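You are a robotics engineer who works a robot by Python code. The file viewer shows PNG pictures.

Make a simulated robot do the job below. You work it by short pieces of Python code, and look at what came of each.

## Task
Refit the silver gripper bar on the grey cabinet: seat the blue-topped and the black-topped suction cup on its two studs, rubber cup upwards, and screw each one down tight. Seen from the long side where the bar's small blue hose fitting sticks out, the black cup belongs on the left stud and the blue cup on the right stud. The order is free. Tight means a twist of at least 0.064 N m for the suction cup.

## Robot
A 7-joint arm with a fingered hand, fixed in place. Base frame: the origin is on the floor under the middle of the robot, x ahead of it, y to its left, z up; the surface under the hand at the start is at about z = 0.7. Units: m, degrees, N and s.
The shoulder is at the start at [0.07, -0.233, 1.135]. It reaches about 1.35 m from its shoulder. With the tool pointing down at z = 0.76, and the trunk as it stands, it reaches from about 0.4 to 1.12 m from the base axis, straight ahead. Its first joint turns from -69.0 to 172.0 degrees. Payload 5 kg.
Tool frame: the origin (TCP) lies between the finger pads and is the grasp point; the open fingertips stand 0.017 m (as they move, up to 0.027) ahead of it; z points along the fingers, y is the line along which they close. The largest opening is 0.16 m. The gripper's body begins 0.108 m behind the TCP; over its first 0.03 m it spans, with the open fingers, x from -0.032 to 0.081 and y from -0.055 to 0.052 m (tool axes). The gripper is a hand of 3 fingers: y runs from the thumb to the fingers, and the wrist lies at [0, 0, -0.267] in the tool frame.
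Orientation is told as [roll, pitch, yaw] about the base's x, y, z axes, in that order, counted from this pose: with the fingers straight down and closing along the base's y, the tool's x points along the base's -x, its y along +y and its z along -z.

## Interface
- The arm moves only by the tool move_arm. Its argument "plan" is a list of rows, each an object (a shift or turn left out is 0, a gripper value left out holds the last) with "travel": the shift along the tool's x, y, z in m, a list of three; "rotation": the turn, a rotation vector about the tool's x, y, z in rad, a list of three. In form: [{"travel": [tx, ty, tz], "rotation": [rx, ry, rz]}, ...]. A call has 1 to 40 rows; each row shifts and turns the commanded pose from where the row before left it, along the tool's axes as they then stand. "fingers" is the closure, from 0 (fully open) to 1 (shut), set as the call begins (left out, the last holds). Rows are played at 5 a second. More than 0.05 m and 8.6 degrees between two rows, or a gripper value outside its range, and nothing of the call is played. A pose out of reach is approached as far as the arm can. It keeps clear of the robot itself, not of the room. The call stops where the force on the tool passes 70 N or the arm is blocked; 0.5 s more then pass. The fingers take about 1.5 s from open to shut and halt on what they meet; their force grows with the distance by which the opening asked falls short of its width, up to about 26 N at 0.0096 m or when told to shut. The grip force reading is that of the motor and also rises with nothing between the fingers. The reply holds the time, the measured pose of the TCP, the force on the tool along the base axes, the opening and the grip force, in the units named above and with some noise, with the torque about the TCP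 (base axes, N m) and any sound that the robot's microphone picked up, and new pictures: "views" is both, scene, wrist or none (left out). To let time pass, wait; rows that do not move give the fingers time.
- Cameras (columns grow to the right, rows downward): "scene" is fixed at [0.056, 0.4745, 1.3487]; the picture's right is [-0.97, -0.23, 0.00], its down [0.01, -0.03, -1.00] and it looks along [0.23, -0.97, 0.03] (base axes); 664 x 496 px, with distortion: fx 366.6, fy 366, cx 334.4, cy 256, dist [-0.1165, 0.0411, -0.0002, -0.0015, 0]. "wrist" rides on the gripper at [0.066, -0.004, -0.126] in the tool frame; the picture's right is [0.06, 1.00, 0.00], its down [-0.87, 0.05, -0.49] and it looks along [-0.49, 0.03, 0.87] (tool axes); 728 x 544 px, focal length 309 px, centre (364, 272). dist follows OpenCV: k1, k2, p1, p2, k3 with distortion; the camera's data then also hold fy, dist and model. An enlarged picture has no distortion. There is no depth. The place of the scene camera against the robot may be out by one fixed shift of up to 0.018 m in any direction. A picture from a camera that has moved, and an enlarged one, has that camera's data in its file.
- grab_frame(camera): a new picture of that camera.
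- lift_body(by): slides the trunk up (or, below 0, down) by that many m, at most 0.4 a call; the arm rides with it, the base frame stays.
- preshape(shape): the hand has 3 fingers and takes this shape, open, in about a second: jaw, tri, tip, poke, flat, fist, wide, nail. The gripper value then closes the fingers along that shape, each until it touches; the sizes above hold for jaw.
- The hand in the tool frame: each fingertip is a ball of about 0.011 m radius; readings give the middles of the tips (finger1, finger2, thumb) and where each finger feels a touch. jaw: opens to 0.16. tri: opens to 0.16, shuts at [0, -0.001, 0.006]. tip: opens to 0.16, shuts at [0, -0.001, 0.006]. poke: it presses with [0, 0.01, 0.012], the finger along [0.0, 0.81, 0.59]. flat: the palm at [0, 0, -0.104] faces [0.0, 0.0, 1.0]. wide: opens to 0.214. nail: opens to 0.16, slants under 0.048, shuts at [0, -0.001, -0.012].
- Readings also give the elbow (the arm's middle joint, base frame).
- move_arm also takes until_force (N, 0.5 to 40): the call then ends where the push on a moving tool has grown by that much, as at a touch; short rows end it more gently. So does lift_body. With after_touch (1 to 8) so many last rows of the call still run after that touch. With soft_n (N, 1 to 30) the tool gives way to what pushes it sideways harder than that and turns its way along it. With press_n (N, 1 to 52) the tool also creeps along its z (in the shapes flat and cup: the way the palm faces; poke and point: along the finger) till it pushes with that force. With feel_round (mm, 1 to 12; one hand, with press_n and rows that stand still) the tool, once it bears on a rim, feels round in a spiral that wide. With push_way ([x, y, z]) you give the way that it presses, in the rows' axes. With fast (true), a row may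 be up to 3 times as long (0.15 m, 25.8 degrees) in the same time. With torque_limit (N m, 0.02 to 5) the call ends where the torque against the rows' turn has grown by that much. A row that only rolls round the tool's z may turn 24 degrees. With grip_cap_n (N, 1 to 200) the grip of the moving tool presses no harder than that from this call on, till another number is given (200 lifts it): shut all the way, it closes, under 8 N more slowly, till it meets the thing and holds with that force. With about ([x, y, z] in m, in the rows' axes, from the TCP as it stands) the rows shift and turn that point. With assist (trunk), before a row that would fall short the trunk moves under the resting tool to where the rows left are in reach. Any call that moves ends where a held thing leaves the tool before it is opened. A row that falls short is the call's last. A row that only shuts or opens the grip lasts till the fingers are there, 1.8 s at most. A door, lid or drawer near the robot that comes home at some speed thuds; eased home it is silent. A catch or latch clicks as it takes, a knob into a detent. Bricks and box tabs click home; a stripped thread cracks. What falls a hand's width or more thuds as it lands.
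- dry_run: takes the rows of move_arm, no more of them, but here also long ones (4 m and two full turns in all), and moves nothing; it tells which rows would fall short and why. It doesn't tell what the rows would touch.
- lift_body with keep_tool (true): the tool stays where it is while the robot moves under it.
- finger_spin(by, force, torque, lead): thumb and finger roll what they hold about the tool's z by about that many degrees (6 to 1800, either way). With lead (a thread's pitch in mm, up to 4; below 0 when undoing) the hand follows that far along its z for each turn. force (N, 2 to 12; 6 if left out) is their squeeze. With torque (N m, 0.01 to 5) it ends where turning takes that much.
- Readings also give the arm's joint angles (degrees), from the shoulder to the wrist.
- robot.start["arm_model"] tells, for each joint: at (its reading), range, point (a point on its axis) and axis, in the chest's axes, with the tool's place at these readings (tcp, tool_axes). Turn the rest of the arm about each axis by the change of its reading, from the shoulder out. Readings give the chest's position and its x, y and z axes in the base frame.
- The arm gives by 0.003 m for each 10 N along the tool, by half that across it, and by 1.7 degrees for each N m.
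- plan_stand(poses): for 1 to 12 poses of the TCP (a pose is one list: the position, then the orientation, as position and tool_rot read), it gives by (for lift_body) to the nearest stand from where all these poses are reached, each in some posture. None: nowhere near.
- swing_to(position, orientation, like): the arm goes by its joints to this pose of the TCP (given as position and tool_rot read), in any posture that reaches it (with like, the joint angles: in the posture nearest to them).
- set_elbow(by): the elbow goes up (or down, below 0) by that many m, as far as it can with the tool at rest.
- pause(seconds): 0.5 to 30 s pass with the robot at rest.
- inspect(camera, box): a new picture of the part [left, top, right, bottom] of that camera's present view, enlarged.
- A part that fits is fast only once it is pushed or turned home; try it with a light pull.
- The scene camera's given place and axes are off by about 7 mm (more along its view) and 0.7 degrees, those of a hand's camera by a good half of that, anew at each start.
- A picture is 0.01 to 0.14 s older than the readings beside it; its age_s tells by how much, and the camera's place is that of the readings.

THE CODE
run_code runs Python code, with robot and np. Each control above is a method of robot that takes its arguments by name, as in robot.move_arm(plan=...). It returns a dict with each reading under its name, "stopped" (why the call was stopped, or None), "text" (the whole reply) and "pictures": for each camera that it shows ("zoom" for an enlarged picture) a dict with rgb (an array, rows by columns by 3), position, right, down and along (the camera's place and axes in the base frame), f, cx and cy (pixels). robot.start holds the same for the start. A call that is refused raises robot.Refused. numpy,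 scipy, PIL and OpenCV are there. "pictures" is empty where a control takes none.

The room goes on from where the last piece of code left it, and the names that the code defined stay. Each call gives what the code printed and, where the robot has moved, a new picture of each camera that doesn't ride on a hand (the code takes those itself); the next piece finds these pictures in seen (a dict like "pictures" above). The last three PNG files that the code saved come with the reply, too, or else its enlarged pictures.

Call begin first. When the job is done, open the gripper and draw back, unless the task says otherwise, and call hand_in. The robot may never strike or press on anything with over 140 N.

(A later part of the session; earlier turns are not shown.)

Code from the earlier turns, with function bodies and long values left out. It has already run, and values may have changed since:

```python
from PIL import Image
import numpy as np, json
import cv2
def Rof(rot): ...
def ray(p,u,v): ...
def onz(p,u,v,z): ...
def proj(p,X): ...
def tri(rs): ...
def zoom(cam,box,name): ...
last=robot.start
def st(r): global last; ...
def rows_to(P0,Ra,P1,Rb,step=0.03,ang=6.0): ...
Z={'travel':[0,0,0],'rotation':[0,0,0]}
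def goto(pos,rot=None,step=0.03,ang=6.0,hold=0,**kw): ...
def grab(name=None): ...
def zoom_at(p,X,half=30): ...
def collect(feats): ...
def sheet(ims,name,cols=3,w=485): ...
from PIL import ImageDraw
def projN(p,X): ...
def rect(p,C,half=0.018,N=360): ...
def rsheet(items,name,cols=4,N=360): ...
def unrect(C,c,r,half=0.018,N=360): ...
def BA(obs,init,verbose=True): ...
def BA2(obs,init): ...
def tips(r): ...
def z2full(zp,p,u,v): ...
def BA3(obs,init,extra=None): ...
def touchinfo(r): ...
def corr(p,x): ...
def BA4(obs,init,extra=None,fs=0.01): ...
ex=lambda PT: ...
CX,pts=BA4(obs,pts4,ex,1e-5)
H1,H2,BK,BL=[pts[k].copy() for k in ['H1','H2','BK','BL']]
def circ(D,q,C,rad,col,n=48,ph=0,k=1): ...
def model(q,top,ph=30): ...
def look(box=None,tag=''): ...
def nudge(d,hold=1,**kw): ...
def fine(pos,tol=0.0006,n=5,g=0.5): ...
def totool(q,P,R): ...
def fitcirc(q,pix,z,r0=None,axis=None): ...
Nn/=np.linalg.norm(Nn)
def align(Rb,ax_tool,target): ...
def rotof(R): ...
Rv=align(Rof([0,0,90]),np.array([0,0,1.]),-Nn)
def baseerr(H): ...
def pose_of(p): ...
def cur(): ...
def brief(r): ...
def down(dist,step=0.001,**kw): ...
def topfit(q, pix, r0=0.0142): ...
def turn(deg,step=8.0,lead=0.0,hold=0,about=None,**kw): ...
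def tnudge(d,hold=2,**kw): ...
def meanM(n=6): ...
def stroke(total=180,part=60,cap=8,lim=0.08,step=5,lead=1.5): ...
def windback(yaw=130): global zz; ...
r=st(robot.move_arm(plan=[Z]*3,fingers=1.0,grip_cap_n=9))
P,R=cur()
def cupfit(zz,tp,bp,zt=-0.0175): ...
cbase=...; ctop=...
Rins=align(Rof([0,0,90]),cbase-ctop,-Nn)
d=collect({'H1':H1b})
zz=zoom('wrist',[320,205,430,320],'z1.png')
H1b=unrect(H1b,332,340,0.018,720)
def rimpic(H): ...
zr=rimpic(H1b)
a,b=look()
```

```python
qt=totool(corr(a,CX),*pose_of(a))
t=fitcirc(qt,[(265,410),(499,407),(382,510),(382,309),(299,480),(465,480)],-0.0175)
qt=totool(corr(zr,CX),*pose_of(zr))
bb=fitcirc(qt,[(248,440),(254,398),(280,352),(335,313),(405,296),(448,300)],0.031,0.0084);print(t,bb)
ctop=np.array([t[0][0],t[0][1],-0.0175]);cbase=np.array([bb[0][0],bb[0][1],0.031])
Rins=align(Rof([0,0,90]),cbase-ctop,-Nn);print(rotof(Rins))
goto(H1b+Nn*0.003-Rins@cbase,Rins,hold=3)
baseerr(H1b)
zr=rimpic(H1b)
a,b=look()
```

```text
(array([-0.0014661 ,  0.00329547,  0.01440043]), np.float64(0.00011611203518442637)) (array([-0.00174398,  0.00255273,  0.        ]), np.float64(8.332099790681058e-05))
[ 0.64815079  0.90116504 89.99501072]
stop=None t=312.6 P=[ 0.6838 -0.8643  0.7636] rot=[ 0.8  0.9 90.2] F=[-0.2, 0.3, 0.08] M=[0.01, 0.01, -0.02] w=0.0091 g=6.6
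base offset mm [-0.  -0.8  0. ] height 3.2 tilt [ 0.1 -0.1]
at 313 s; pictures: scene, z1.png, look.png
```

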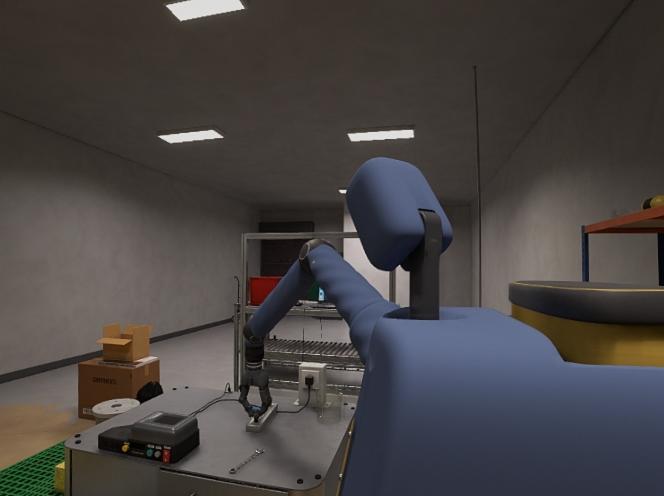

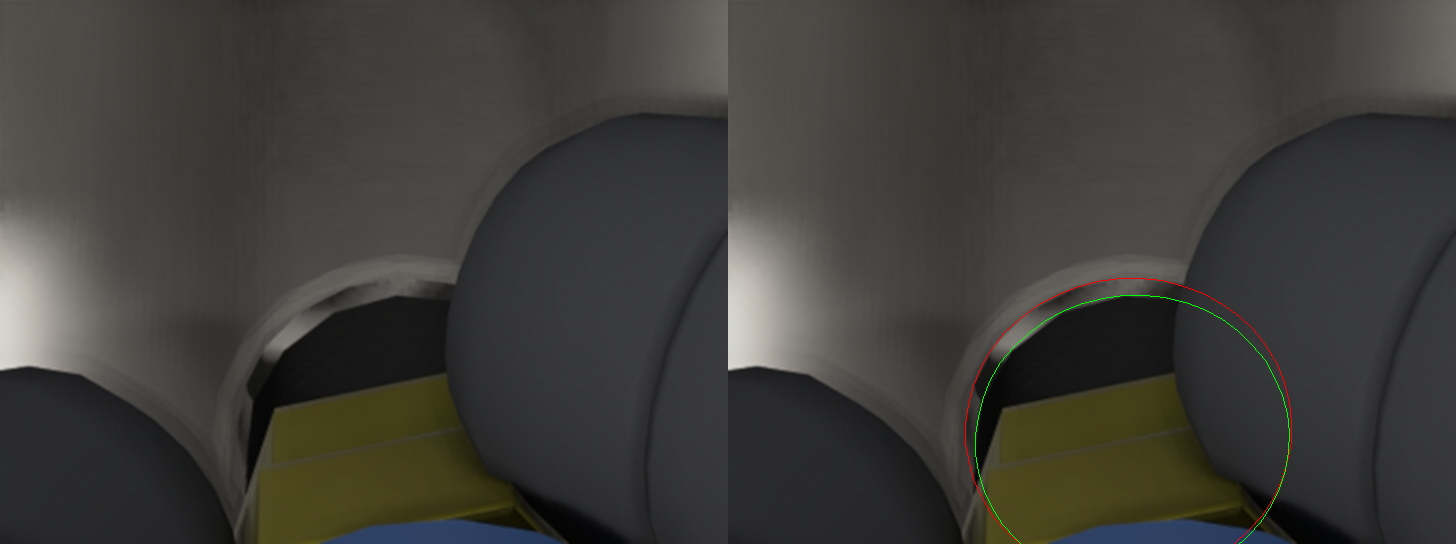

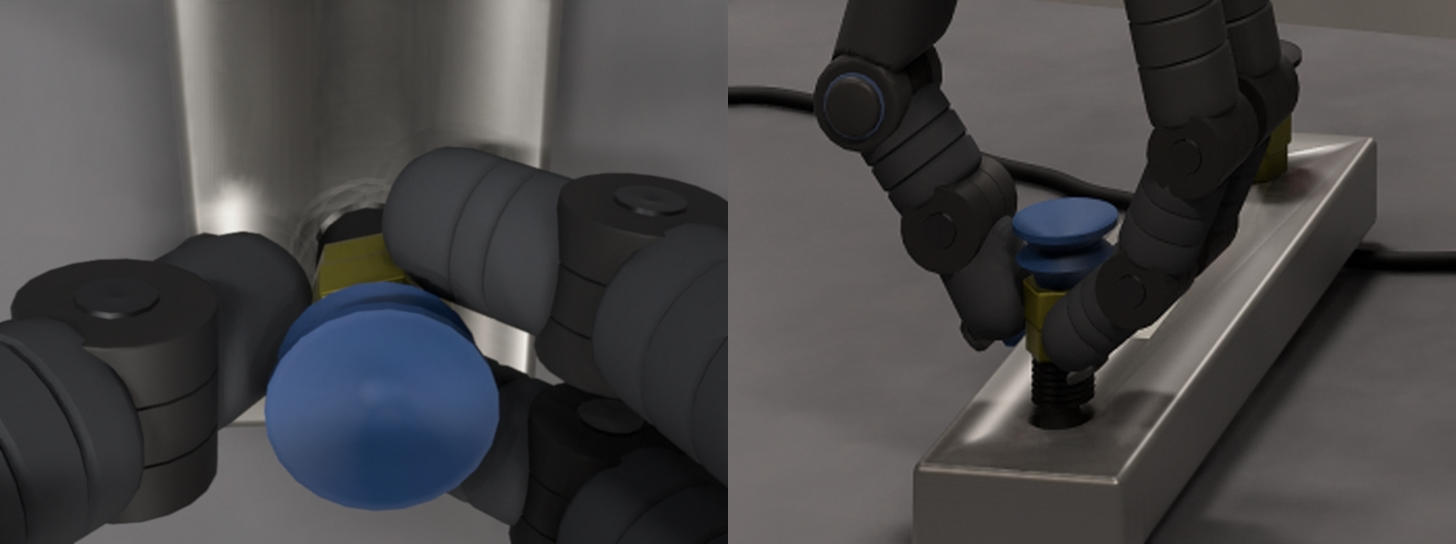

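```python
nudge([0,0.0013,-0.002],hold=3)
baseerr(H1b)
zr=rimpic(H1b)
r=down(0.016,until_force=2.5)
baseerr(H1b)
r=st(robot.pause(seconds=0.8));brief(r);print(r.get('touch'))
a,b=look()
```

```text
stop=None t=313.6 P=[ 0.6828 -0.8626  0.762 ] rot=[ 0.8  0.9 90.2] F=[0.08, -0.13, -0.32] M=[-0.03, 0.01, 0.01] w=0.0091 g=6.1
base offset mm [-1.1  0.9 -0. ] height 1.7 tilt [ 0.1 -0. ]
stop=stopped in row 16: the force on the tool changed by as much as was asked; the commanded pose now lies on the row's line, as far along as the tool got t=317.2 P=[ 0.6838 -0.8621  0.7481] rot=[ 0.7  0.8 90.2] F=[0.6, 1.5, -2.0] M=[-0.02, 0.02, 0.0] w=0.0089 g=7.0
base offset mm [-0.   1.5 -0. ] height -12.2 tilt [ 0.  -0.1]
stop=None t=318.1 P=[ 0.6838 -0.8621  0.748 ] rot=[ 0.7  0.8 90.2] F=[0.7, 1.82, -2.17] M=[0.0, 0.01, 0.03] w=0.0091 g=8.8
[[0.0061, 0.0098, 0.0048], [-0.0092, 0.008, 0.0064], [0.001, -0.0072, 0.0047]]
at 318 s; pictures: scene, z1.png, look.png
```

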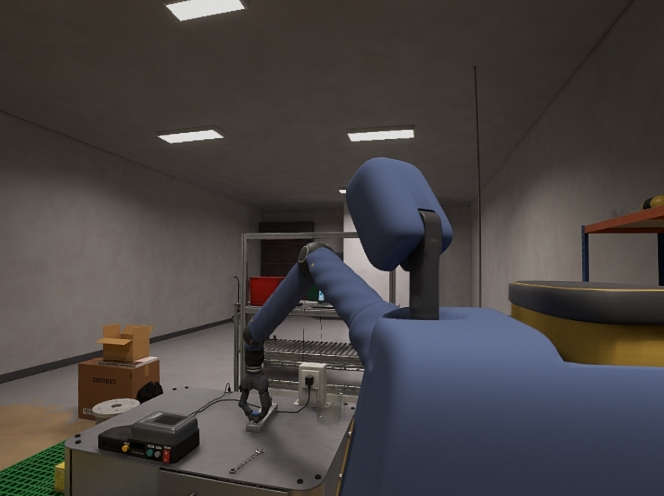

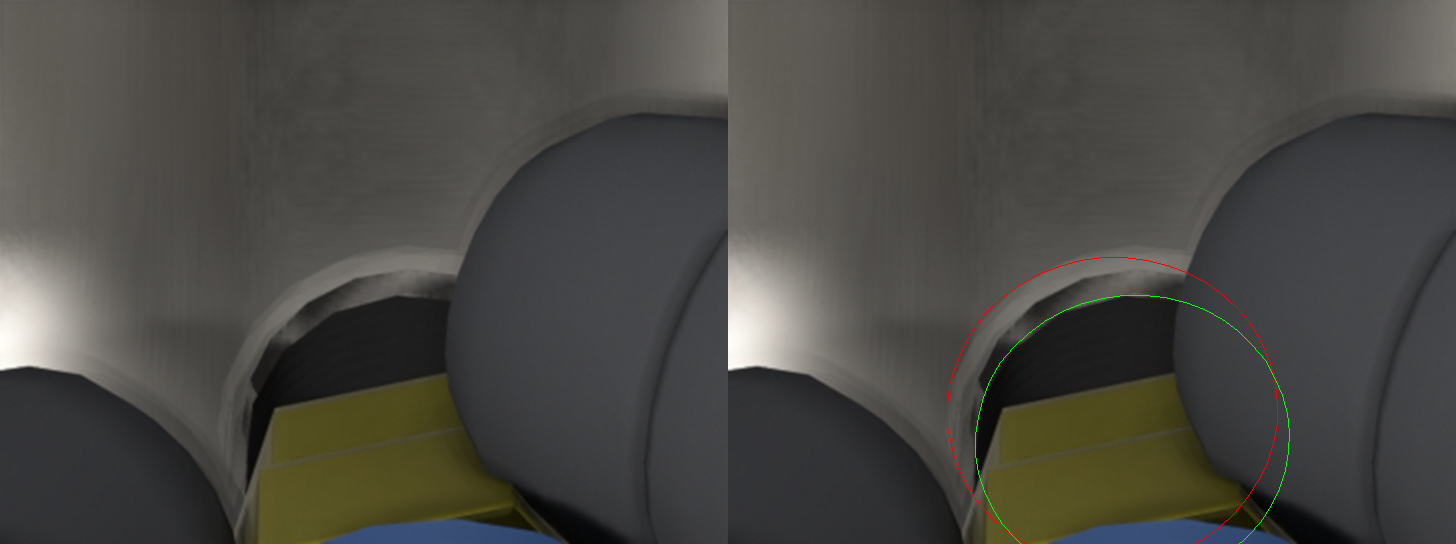

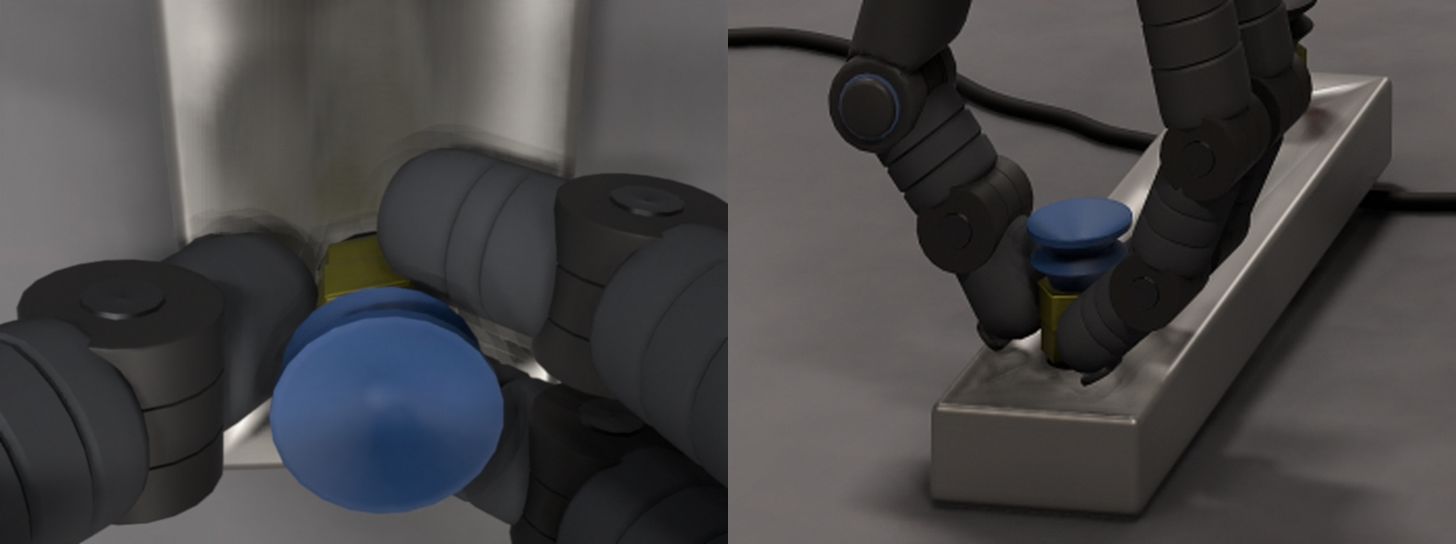

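```python
r=down(0.003,step=0.0005,until_force=2.5)
r=st(robot.pause(seconds=0.8));brief(r);print(r.get('touch'))
r=st(robot.move_arm(plan=[Z]*5,fingers=0.78));brief(r)
P,R=cur()
goto(P+[0,0,0.002],Rv,hold=3)
SB=[240,400,280,430]
sz=[robot.inspect(camera='scene',box=SB)['pictures']['zoom']['rgb']]
Image.fromarray(sz[0]).save('z2.png')
zz=zoom('wrist',[320,205,430,320],'z1.png')
```

```text
stop=stopped in row 6: the force on the tool changed by as much as was asked; the commanded pose now lies on the row's line, as far along as the tool got t=319.7 P=[ 0.6839 -0.862   0.7477] rot=[ 0.7  0.8 90.2] F=[0.9, 2.4, 0.1] M=[0.0, -0.01, -0.01] w=0.0098 g=7.9
stop=None t=320.5 P=[ 0.6838 -0.862   0.7478] rot=[ 0.7  0.8 90.2] F=[1.32, 1.46, 0.42] M=[0.0, 0.0, -0.01] w=0.0092 g=6.7
[[0.0068, 0.0102, 0.0059], [-0.0091, 0.0072, 0.0057], [0.0022, -0.0083, 0.0061]]
stop=None t=322.4 P=[ 0.6836 -0.8623  0.7476] rot=[ 0.7  0.8 90.2] F=[0.16, 0.5, 0.52] M=[0.02, 0.03, 0.0] w=0.0363 g=0.0
stop=None t=323.3 P=[ 0.6837 -0.863   0.7493] rot=[-0.2  0.6 90.2] F=[-0.07, 0.04, 0.3] M=[0.0, 0.02, -0.01] w=0.0363 g=0.1
at 323 s; pictures: scene, z2.png, z1.png
```

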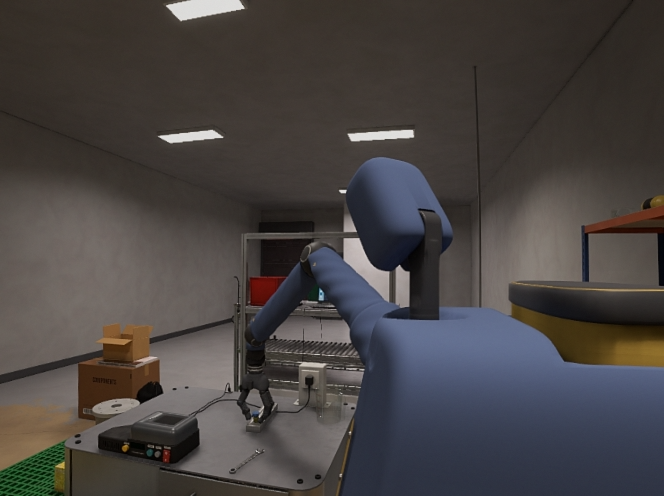

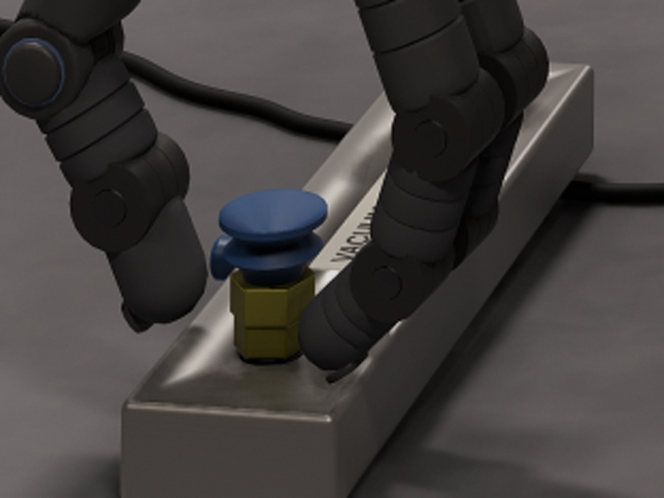

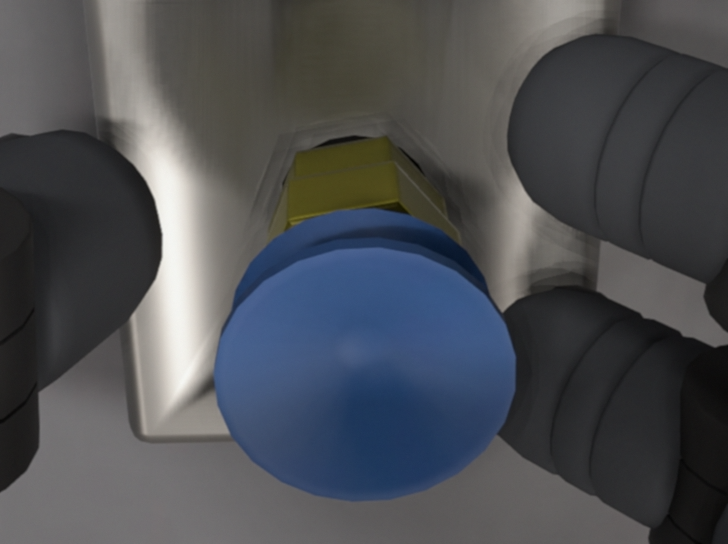

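```python
def bluetop(q):
    im=q['rgb'].astype(float)
    m=((im[...,2]>im[...,0]*1.35+8)).astype(np.uint8)
    m=cv2.morphologyEx(m,cv2.MORPH_OPEN,np.ones((5,5)))
    cs,_=cv2.findContours(m,cv2.RETR_EXTERNAL,cv2.CHAIN_APPROX_NONE)
    c=max(cs,key=cv2.contourArea)[:,0]
    yb=c[:,1].max();c=c[c[:,1]>yb-150][::8]
    return topfit(q,[tuple(x) for x in c.astype(float)],0.0142)
c,e=bluetop(zz);print(c,e, topfit(zz,[(215,373),(516,371),(366,499),(366,247),(258,462),(473,461)],0.0143))
tnudge([c[0]+0.0006,c[1]-0.0037,0])
turn(-38,hold=2)
zz=zoom('wrist',[320,205,430,320],'z1.png');print(bluetop(zz))
a,b=look()
```

```text
[-0.0019  0.0034 -0.0173] 0.00012 (array([-0.0031,  0.0036, -0.0157]), 0.00014)
stop=None t=324.0 P=[ 0.6845 -0.861   0.7488] rot=[-0.2  0.6 90.2] F=[0.16, 0.18, -0.48] M=[0.03, 0.01, -0.01] w=0.0363 g=0.1
stop=None t=325.5 P=[ 0.6828 -0.8607  0.7492] rot=[  0.2   0.6 128.1] F=[-0.4, -0.51, -0.13] M=[0.01, 0.01, 0.01] w=0.0363 g=0.0
(array([-0.0003,  0.0035, -0.0171]), 0.00019)
at 326 s; pictures: scene, z1.png, look.png
```

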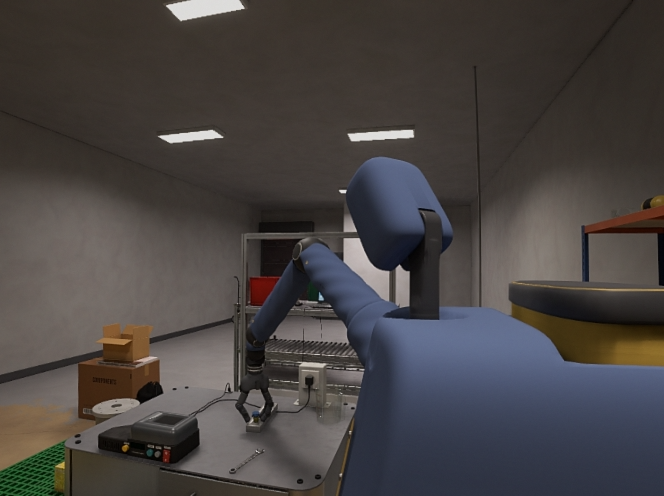

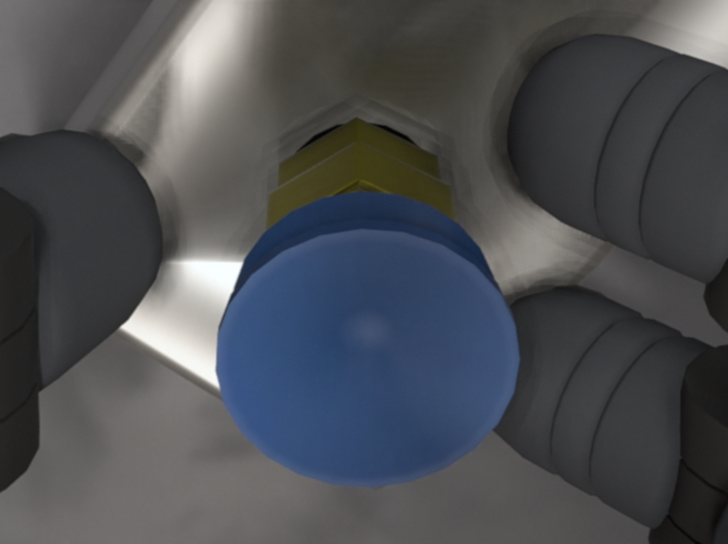

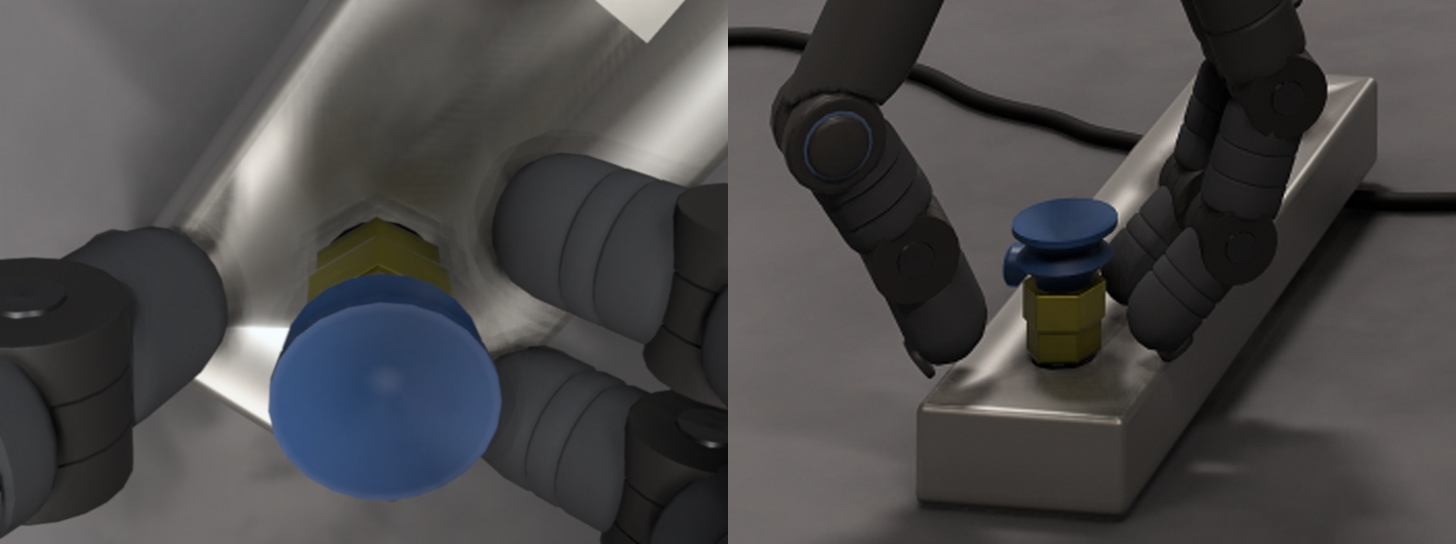

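```python
sz=[robot.inspect(camera='scene',box=SB)['pictures']['zoom']['rgb']]
hit=stroke(cap=9)
if not hit:
    windback(138);print(bluetop(zz))
else: look()
```

```text
stop=None t=327.9 P=[ 0.6828 -0.8607  0.749 ] rot=[  0.3   0.6 127.9] F=[-0.03, -0.08, 0.14] M=[0.01, 0.01, 0.0] w=0.0082 g=7.5
[[0.0101, 0.0069, 0.0058], [-0.0094, 0.0105, 0.0067], [-0.0007, -0.0065, 0.0036]]
stop=None t=330.6 P=[ 0.6835 -0.8634  0.7491] rot=[-0.4  0.4 68.2] F=[0.3, 1.7, -1.1] M=[0.02, 0.01, 0.0] w=0.0088 g=8.6
  meanM [0.    0.012 0.012] sd [0.007 0.02  0.015] F [0.55 0.94 0.26] about axis 0.017
stop=None t=336.1 P=[ 0.6803 -0.864   0.7506] rot=[-0.5 -0.2  8. ] F=[0.0, 1.9, -1.9] M=[0.03, -0.04, 0.04] w=0.0074 g=9.0
  meanM [-0.005 -0.01  -0.005] sd [0.011 0.025 0.017] F [ 0.3   0.96 -2.78] about axis -0.004
stop=None t=340.9 P=[ 0.6777 -0.8624  0.7495] rot=[ -0.2  -0.5 -52.1] F=[0.1, -0.6, -2.2] M=[-0.02, 0.0, 0.03] w=0.0073 g=9.5
  meanM [-0.015 -0.012  0.01 ] sd [0.009 0.019 0.017] F [-0.1  -1.36 -2.62] about axis 0.014
stop=None t=344.6 P=[ 0.6773 -0.8607  0.7498] rot=[ -0.3  -0.4 -52.1] F=[-0.28, -0.5, -1.38] M=[-0.02, 0.0, 0.05] w=0.0361 g=0.1
stop=None t=348.3 P=[ 0.6831 -0.8594  0.7502] rot=[  0.4   0.5 138.2] F=[0.48, 0.03, 0.03] M=[-0.02, 0.0, 0.0] w=0.0361 g=0.0
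(array([-0.0014,  0.0035, -0.0153]), 0.00017)
at 348 s; pictures: scene, z1.png, z2.png
```

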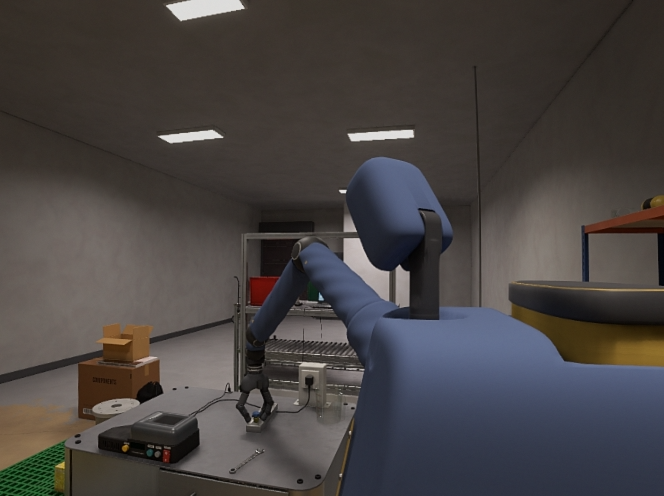

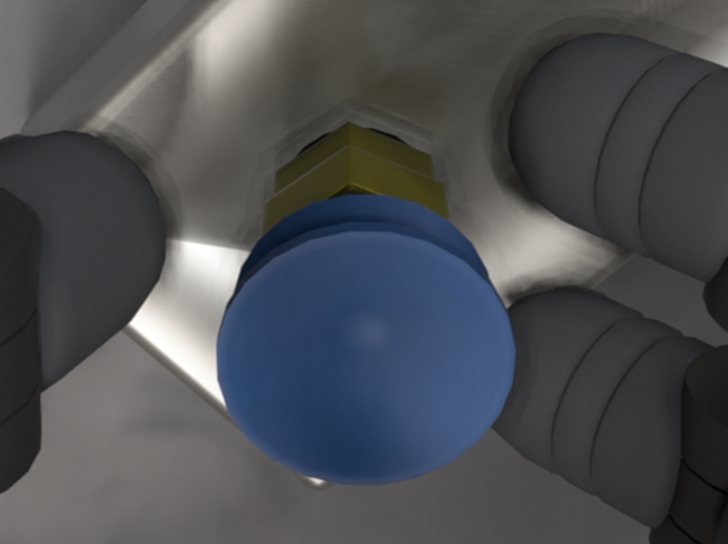

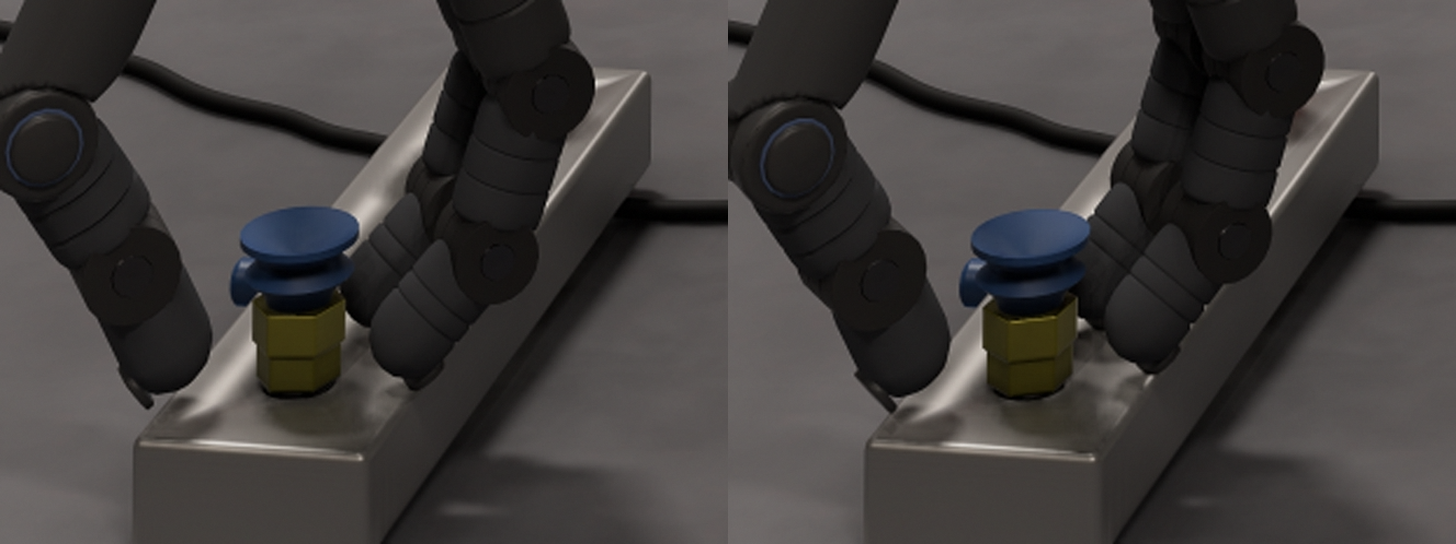

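```python
turn(-3,hold=0)
tnudge([-0.0005,0,0.0012])
hit=stroke(cap=9,lead=2.2)
if not hit:
    windback(92);print(bluetop(zz))
else: look()
```

```text
stop=None t=348.9 P=[ 0.6839 -0.8599  0.7512] rot=[  0.5   0.5 141. ] F=[0.3, -0.1, -0.6] M=[0.01, -0.02, -0.01] w=0.0361 g=0.0
stop=None t=349.6 P=[ 0.6829 -0.8577  0.7505] rot=[  0.4   0.5 140.9] F=[0.36, 0.08, -0.08] M=[0.02, 0.0, 0.0] w=0.0361 g=0.1
stop=None t=352.2 P=[ 0.6831 -0.858   0.7502] rot=[  0.4   0.5 140.9] F=[-0.83, -0.12, 0.17] M=[0.01, 0.01, -0.01] w=0.0089 g=6.9
[[0.0088, 0.0088, 0.0065], [-0.0094, 0.0101, 0.0078], [-0.0023, -0.0084, 0.0028]]
stop=None t=355.2 P=[ 0.6825 -0.8612  0.7492] rot=[-0.3  0.5 81.1] F=[0.4, 0.7, 0.2] M=[0.0, 0.06, -0.02] w=0.0085 g=5.7
  meanM [0.01  0.005 0.018] sd [0.012 0.011 0.018] F [0.21 1.41 0.1 ] about axis 0.023
stop=None t=359.9 P=[ 0.6807 -0.8642  0.7489] rot=[-0.5 -0.  21.3] F=[-0.2, 1.8, -0.3] M=[0.0, 0.0, -0.01] w=0.0091 g=6.5
  meanM [0.032 0.005 0.01 ] sd [0.004 0.005 0.014] F [ 0.46  1.04 -0.07] about axis 0.013
stop=None t=364.7 P=[ 0.6777 -0.8618  0.7489] rot=[ -0.5  -0.8 -38.8] F=[-0.2, -0.1, 0.0] M=[0.0, -0.03, 0.01] w=0.0095 g=6.1
  meanM [0.01  0.002 0.01 ] sd [0.034 0.013 0.024] F [-0.23  0.62  0.05] about axis 0.008
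stop=None t=368.6 P=[ 0.678  -0.8624  0.7498] rot=[ -0.5  -0.7 -38.8] F=[0.15, 0.35, -0.56] M=[0.01, 0.01, 0.01] w=0.0353 g=0.0
stop=None t=371.4 P=[ 0.6829 -0.8607  0.7487] rot=[-0.4  0.9 91.8] F=[0.41, 0.13, -0.14] M=[0.0, 0.0, -0.01] w=0.0352 g=0.1
(array([-0.0004,  0.0038, -0.017 ]), 0.00012)
at 371 s; pictures: scene, z1.png, z2.png
```

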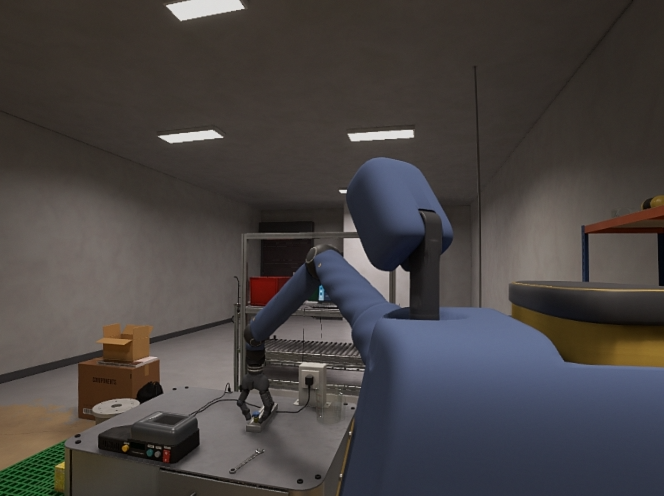

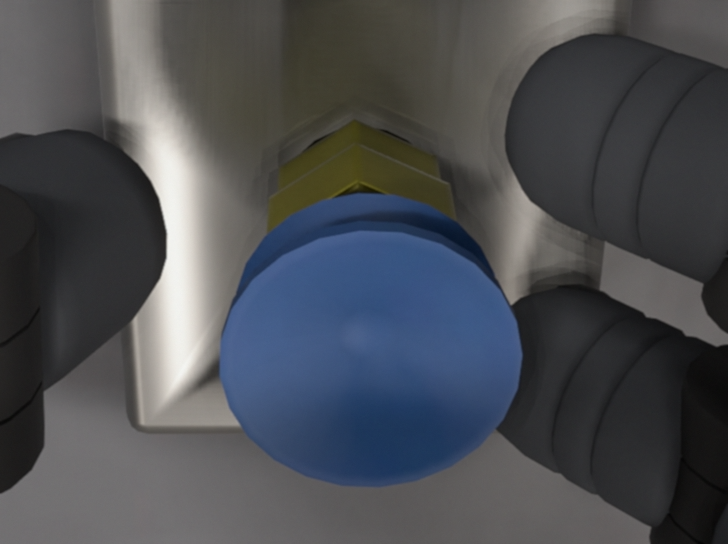

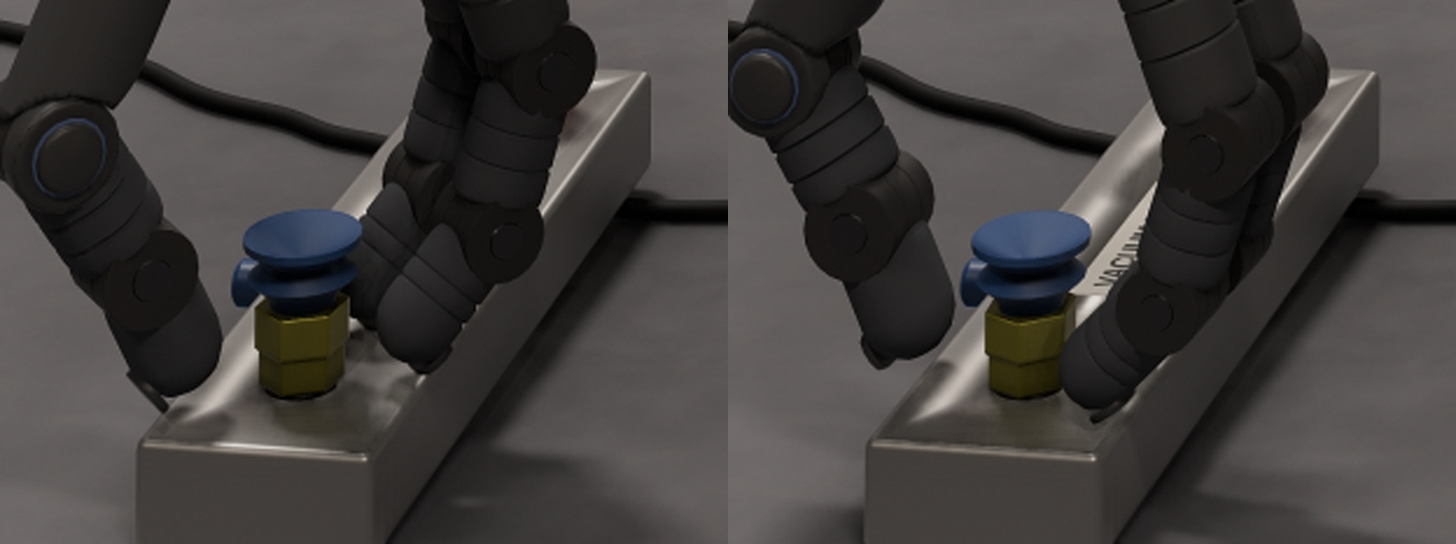

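```python
hit=stroke(cap=10,lead=1.5,step=4)
if not hit:
    windback(103);print(bluetop(zz))
else: look()
```

```text
stop=None t=374.1 P=[ 0.6834 -0.8606  0.7478] rot=[-0.2  0.8 91.8] F=[0.39, -0.11, 0.19] M=[-0.04, 0.01, 0.02] w=0.0105 g=8.9
[[0.0086, 0.0081, 0.007], [-0.0084, 0.0105, 0.006], [-0.002, -0.0069, 0.0029]]
stop=None t=377.6 P=[ 0.6794 -0.8641  0.7478] rot=[-0.6  0.2 32. ] F=[0.1, -3.3, -0.3] M=[0.0, 0.0, 0.05] w=0.0104 g=10.2
  meanM [ 0.    -0.008  0.02 ] sd [0.012 0.013 0.012] F [ 0.58 -2.54 -0.07] about axis 0.018
stop=None t=382.9 P=[ 0.6775 -0.8636  0.7479] rot=[ -0.4  -0.6 -28.1] F=[-0.4, -0.1, 0.0] M=[0.03, -0.05, 0.0] w=0.0104 g=9.9
  meanM [ 0.027 -0.017  0.012] sd [0.026 0.008 0.018] F [-0.67  0.3  -0.09] about axis 0.01
stop=None t=388.2 P=[ 0.6768 -0.8587  0.7482] rot=[  0.4  -0.5 -87.9] F=[-0.3, 2.7, 0.4] M=[0.02, -0.06, 0.02] w=0.01 g=9.9
  meanM [ 0.005 -0.042  0.015] sd [0.021 0.008 0.015] F [-0.23  1.79 -0.12] about axis 0.008
stop=None t=392.1 P=[ 0.678  -0.8599  0.7491] rot=[  0.2  -0.6 -87.8] F=[-0.06, 0.34, -0.71] M=[0.0, 0.03, 0.01] w=0.0351 g=0.0
stop=None t=396.7 P=[ 0.6839 -0.86    0.7475] rot=[-1.000e-01  6.000e-01  1.025e+02] F=[0.2, 0.21, 0.12] M=[0.04, 0.01, 0.01] w=0.0351 g=0.0
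(array([-0.0005,  0.0025, -0.0174]), 0.0002)
at 397 s; pictures: scene, z1.png, z2.png
```

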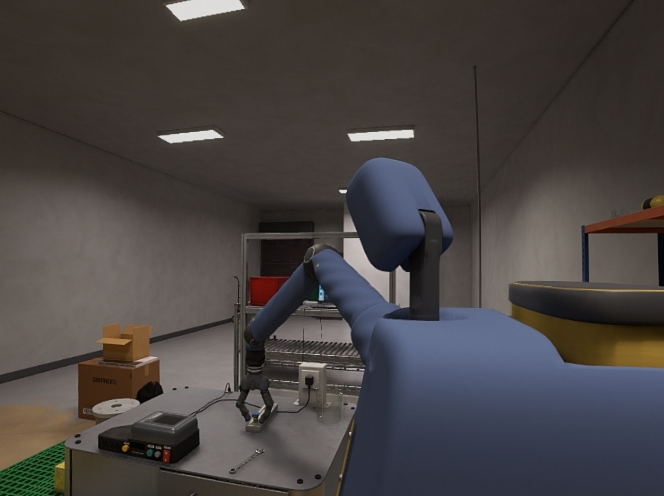

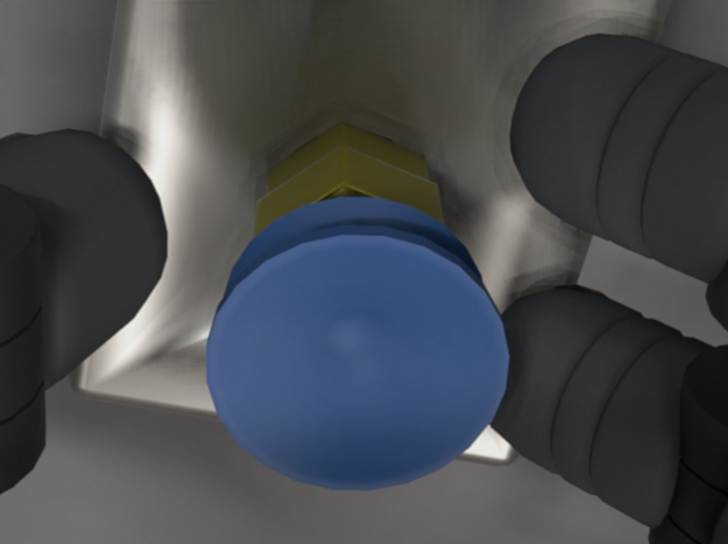

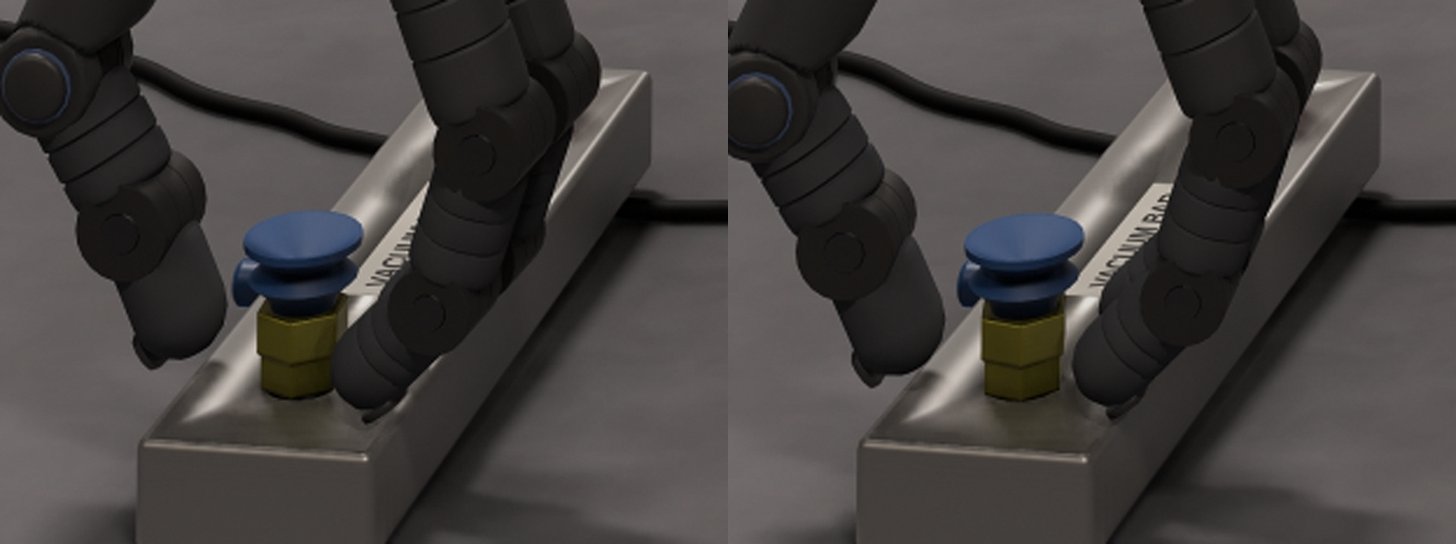

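```python
tnudge([0,-0.0011,0])
m0,_=meanM(10)
hit=stroke(total=150,part=30,cap=12,lead=1.0,step=2.5,lim=0.075)
print(hit,last.get('touch'))
a,b=look()
```

```text
stop=None t=397.4 P=[ 0.6841 -0.8596  0.7477] rot=[-1.000e-01  6.000e-01  1.025e+02] F=[-0.36, -0.37, 0.78] M=[0.0, 0.02, 0.03] w=0.0351 g=0.0
  meanM [0.    0.009 0.002] sd [0.017 0.013 0.015] F [-0.08  0.11  0.16] about axis 0.002
stop=None t=404.7 P=[ 0.6836 -0.8599  0.748 ] rot=[-1.000e-01  6.000e-01  1.025e+02] F=[-0.35, -0.01, 0.11] M=[0.0, 0.02, -0.04] w=0.011 g=8.0
[[0.009, 0.008, 0.0062], [-0.0093, 0.0106, 0.0056], [-0.0028, -0.0086, 0.0031]]
stop=None t=407.7 P=[ 0.6852 -0.8621  0.7479] rot=[-0.1  0.5 73.1] F=[1.2, 2.1, -0.4] M=[-0.01, 0.04, 0.06] w=0.0083 g=12.0
  meanM [-0.01   0.068  0.05 ] sd [0.016 0.019 0.007] F [ 1.59  1.01 -0.09] about axis 0.056
True [[0.0096, 0.0081, 0.0055], [-0.0069, 0.0133, 0.0061], [-0.001, -0.0084, -0.0004]]
at 410 s; pictures: scene, look.png
```

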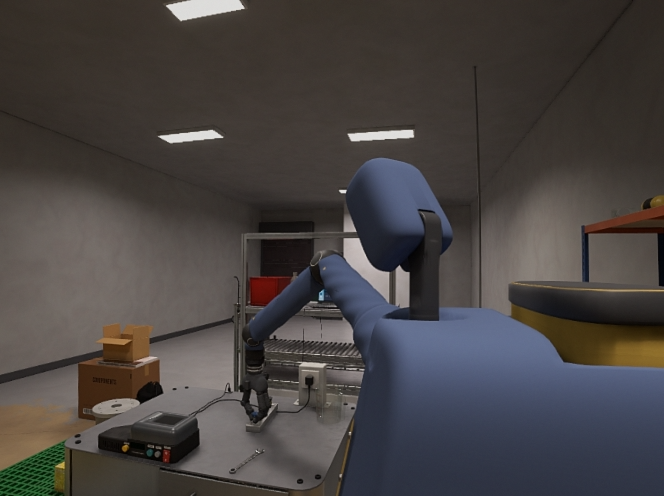

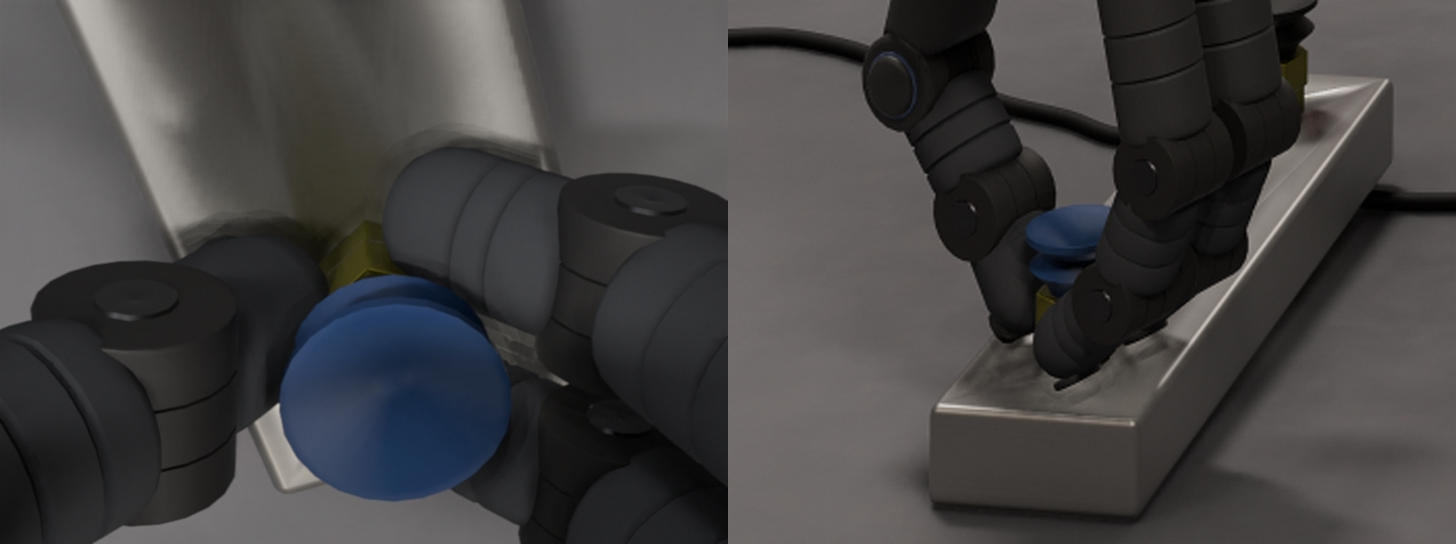

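```python
r=st(robot.move_arm(plan=[Z]*3,fingers=1.0,grip_cap_n=16));brief(r)
m,F=meanM(10)
for k in range(10):
    if m>0.105: break
    r=turn(1.5,step=0.5,hold=1)
    m,F=meanM(12);print(last.get('touch'),last['grasp_force'])
m,F=meanM(12)
a,b=look()
```

```text
stop=None t=410.4 P=[ 0.6852 -0.862   0.7477] rot=[-0.   0.5 73. ] F=[1.36, 1.07, 0.35] M=[0.0, 0.11, 0.01] w=0.0082 g=16.0
  meanM [-0.009  0.083  0.027] sd [0.021 0.021 0.018] F [1.4  1.67 0.07] about axis 0.035
stop=None t=416.4 P=[ 0.6838 -0.8612  0.7481] rot=[-0.2  0.7 71.4] F=[0.6, 2.8, 0.0] M=[-0.04, 0.11, 0.01] w=0.0082 g=16.0
  meanM [-0.008  0.134  0.043] sd [0.013 0.015 0.022] F [1.48 1.77 0.06] about axis 0.052
[[0.009, 0.007, 0.0063], [-0.0081, 0.0108, 0.0064], [0.0, -0.0076, -0.0011]] 15.9
stop=None t=423.8 P=[ 0.6837 -0.8622  0.7482] rot=[-0.1  0.4 69.9] F=[1.4, 0.9, 0.9] M=[-0.02, 0.13, 0.06] w=0.0073 g=16.4
  meanM [-0.006  0.139  0.057] sd [0.015 0.017 0.017] F [1.05 1.   0.03] about axis 0.062
[[0.0087, 0.0083, 0.0058], [-0.0076, 0.0124, 0.0061], [-0.0004, -0.0068, -0.0007]] 16.6
stop=None t=430.8 P=[ 0.6841 -0.8625  0.7479] rot=[-0.3  0.5 68.4] F=[0.4, 0.0, -0.1] M=[0.03, 0.17, 0.07] w=0.0073 g=15.9
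  meanM [-0.014  0.158  0.077] sd [0.018 0.02  0.013] F [ 0.34  0.56 -0.03] about axis 0.079
[[0.0093, 0.0081, 0.0054], [-0.0078, 0.0122, 0.0061], [0.0005, -0.0065, -0.0006]] 15.7
stop=None t=437.8 P=[ 0.6832 -0.8625  0.7486] rot=[-0.2  0.7 67.1] F=[0.4, 1.5, 0.0] M=[0.03, 0.12, 0.1] w=0.0073 g=16.3
  meanM [0.01  0.126 0.071] sd [0.025 0.023 0.017] F [ 1.38  1.71 -0.03] about axis 0.079
[[0.0093, 0.0084, 0.0053], [-0.0087, 0.0119, 0.0062], [0.0007, -0.0065, -0.0003]] 15.6
stop=None t=444.8 P=[ 0.6821 -0.862   0.7471] rot=[-0.1  0.4 65.4] F=[-0.4, 0.2, -0.2] M=[-0.02, 0.18, 0.06] w=0.0072 g=15.6
  meanM [0.002 0.159 0.082] sd [0.025 0.015 0.013] F [-0.27  0.5  -0.54] about axis 0.083
[[0.0094, 0.0077, 0.0062], [-0.0077, 0.0127, 0.0061], [0.0005, -0.0063, -0.001]] 15.8
stop=None t=451.8 P=[ 0.6834 -0.8631  0.749 ] rot=[-0.1  0.3 64.1] F=[0.7, 1.5, -1.2] M=[0.01, 0.15, 0.15] w=0.0072 g=16.3
  meanM [-0.001  0.128  0.075] sd [0.027 0.013 0.019] F [1.7  1.53 0.06] about axis 0.083
[[0.0091, 0.0075, 0.0063], [-0.0082, 0.0114, 0.0063], [0.0005, -0.0065, -0.0012]] 16.0
stop=None t=459.0 P=[ 0.6842 -0.8624  0.7485] rot=[-0.3  0.4 62.3] F=[1.4, 1.2, -0.3] M=[-0.01, 0.15, 0.09] w=0.0072 g=16.1
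  meanM [0.012 0.157 0.086] sd [0.015 0.021 0.019] F [0.53 0.89 0.04] about axis 0.09
[[0.008, 0.0093, 0.0064], [-0.0079, 0.0121, 0.0064], [-0.0003, -0.0063, -0.0016]] 16.2
stop=None t=466.0 P=[ 0.6827 -0.8621  0.7482] rot=[-0.5  0.4 61. ] F=[0.7, 0.6, -0.5] M=[-0.02, 0.21, 0.07] w=0.0072 g=15.6
  meanM [0.012 0.17  0.087] sd [0.015 0.023 0.015] F [ 1.18 -0.09 -0.02] about axis 0.089
[[0.0093, 0.0095, 0.006], [-0.008, 0.012, 0.0053], [0.0002, -0.007, -0.0022]] 15.9
stop=None t=473.1 P=[ 0.6823 -0.8626  0.7481] rot=[-0.4  0.6 59.4] F=[1.3, 1.1, 0.0] M=[0.02, 0.16, 0.14] w=0.0071 g=15.9
  meanM [0.023 0.165 0.092] sd [0.018 0.015 0.025] F [ 1.18  0.94 -0.02] about axis 0.097
[[0.0087, 0.0096, 0.0057], [-0.0078, 0.0116, 0.0059], [-0.0003, -0.007, -0.002]] 16.0
stop=None t=480.3 P=[ 0.6832 -0.8637  0.7485] rot=[-0.4  0.7 58. ] F=[0.7, 0.1, -1.8] M=[0.01, 0.17, 0.1] w=0.0071 g=15.9
  meanM [0.034 0.167 0.096] sd [0.023 0.024 0.018] F [ 1.06  0.87 -0.39] about axis 0.101
[[0.009, 0.0088, 0.0064], [-0.0082, 0.0107, 0.006], [-0.0004, -0.0072, -0.0021]] 16.5
  meanM [0.034 0.168 0.083] sd [0.01  0.018 0.025] F [ 0.88  1.06 -0.4 ] about axis 0.089
at 492 s; pictures: scene, look.png
```

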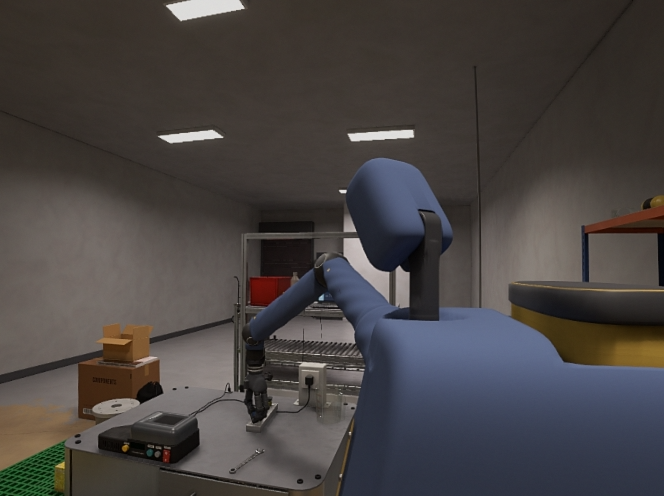

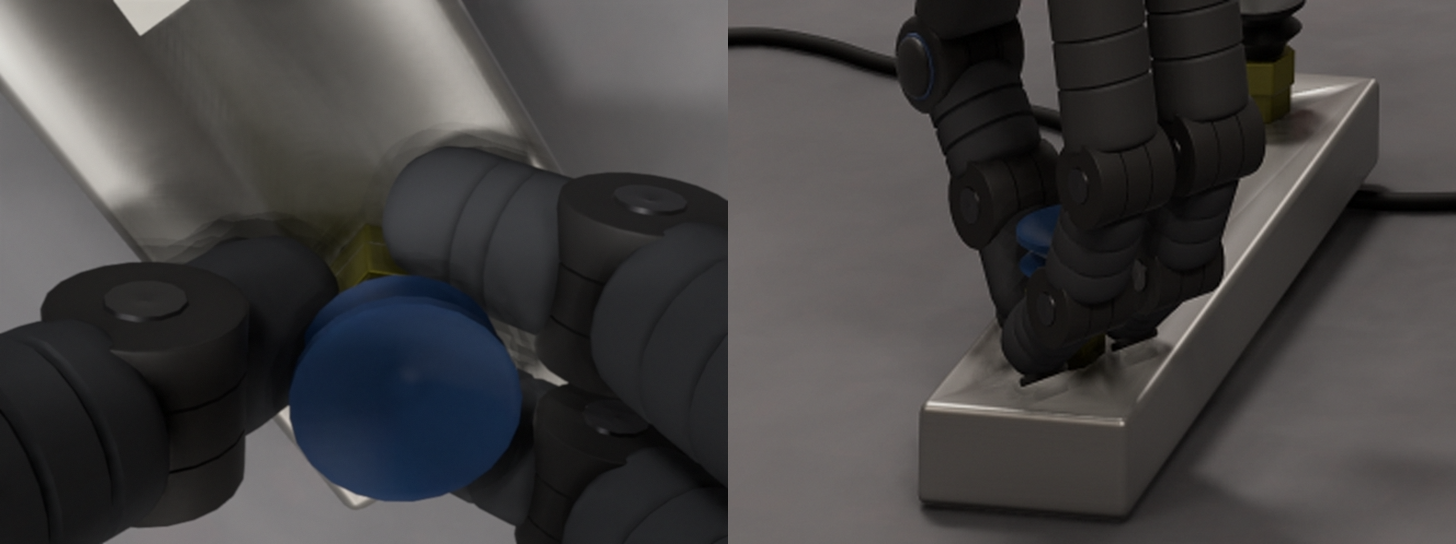

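```python
windback(140);print(bluetop(zz))
```

```text
stop=None t=494.2 P=[ 0.6829 -0.8628  0.748 ] rot=[-0.6  0.5 57.8] F=[0.26, 0.27, -1.14] M=[0.02, -0.03, -0.02] w=0.0365 g=0.1
stop=None t=496.2 P=[ 0.6833 -0.8581  0.7482] rot=[  0.4   0.5 140. ] F=[0.03, 0.19, 0.17] M=[0.0, 0.0, -0.01] w=0.0365 g=0.0
(array([-0.0017,  0.0046, -0.0163]), 0.00018)
at 496 s; pictures: scene, z1.png, z2.png
```

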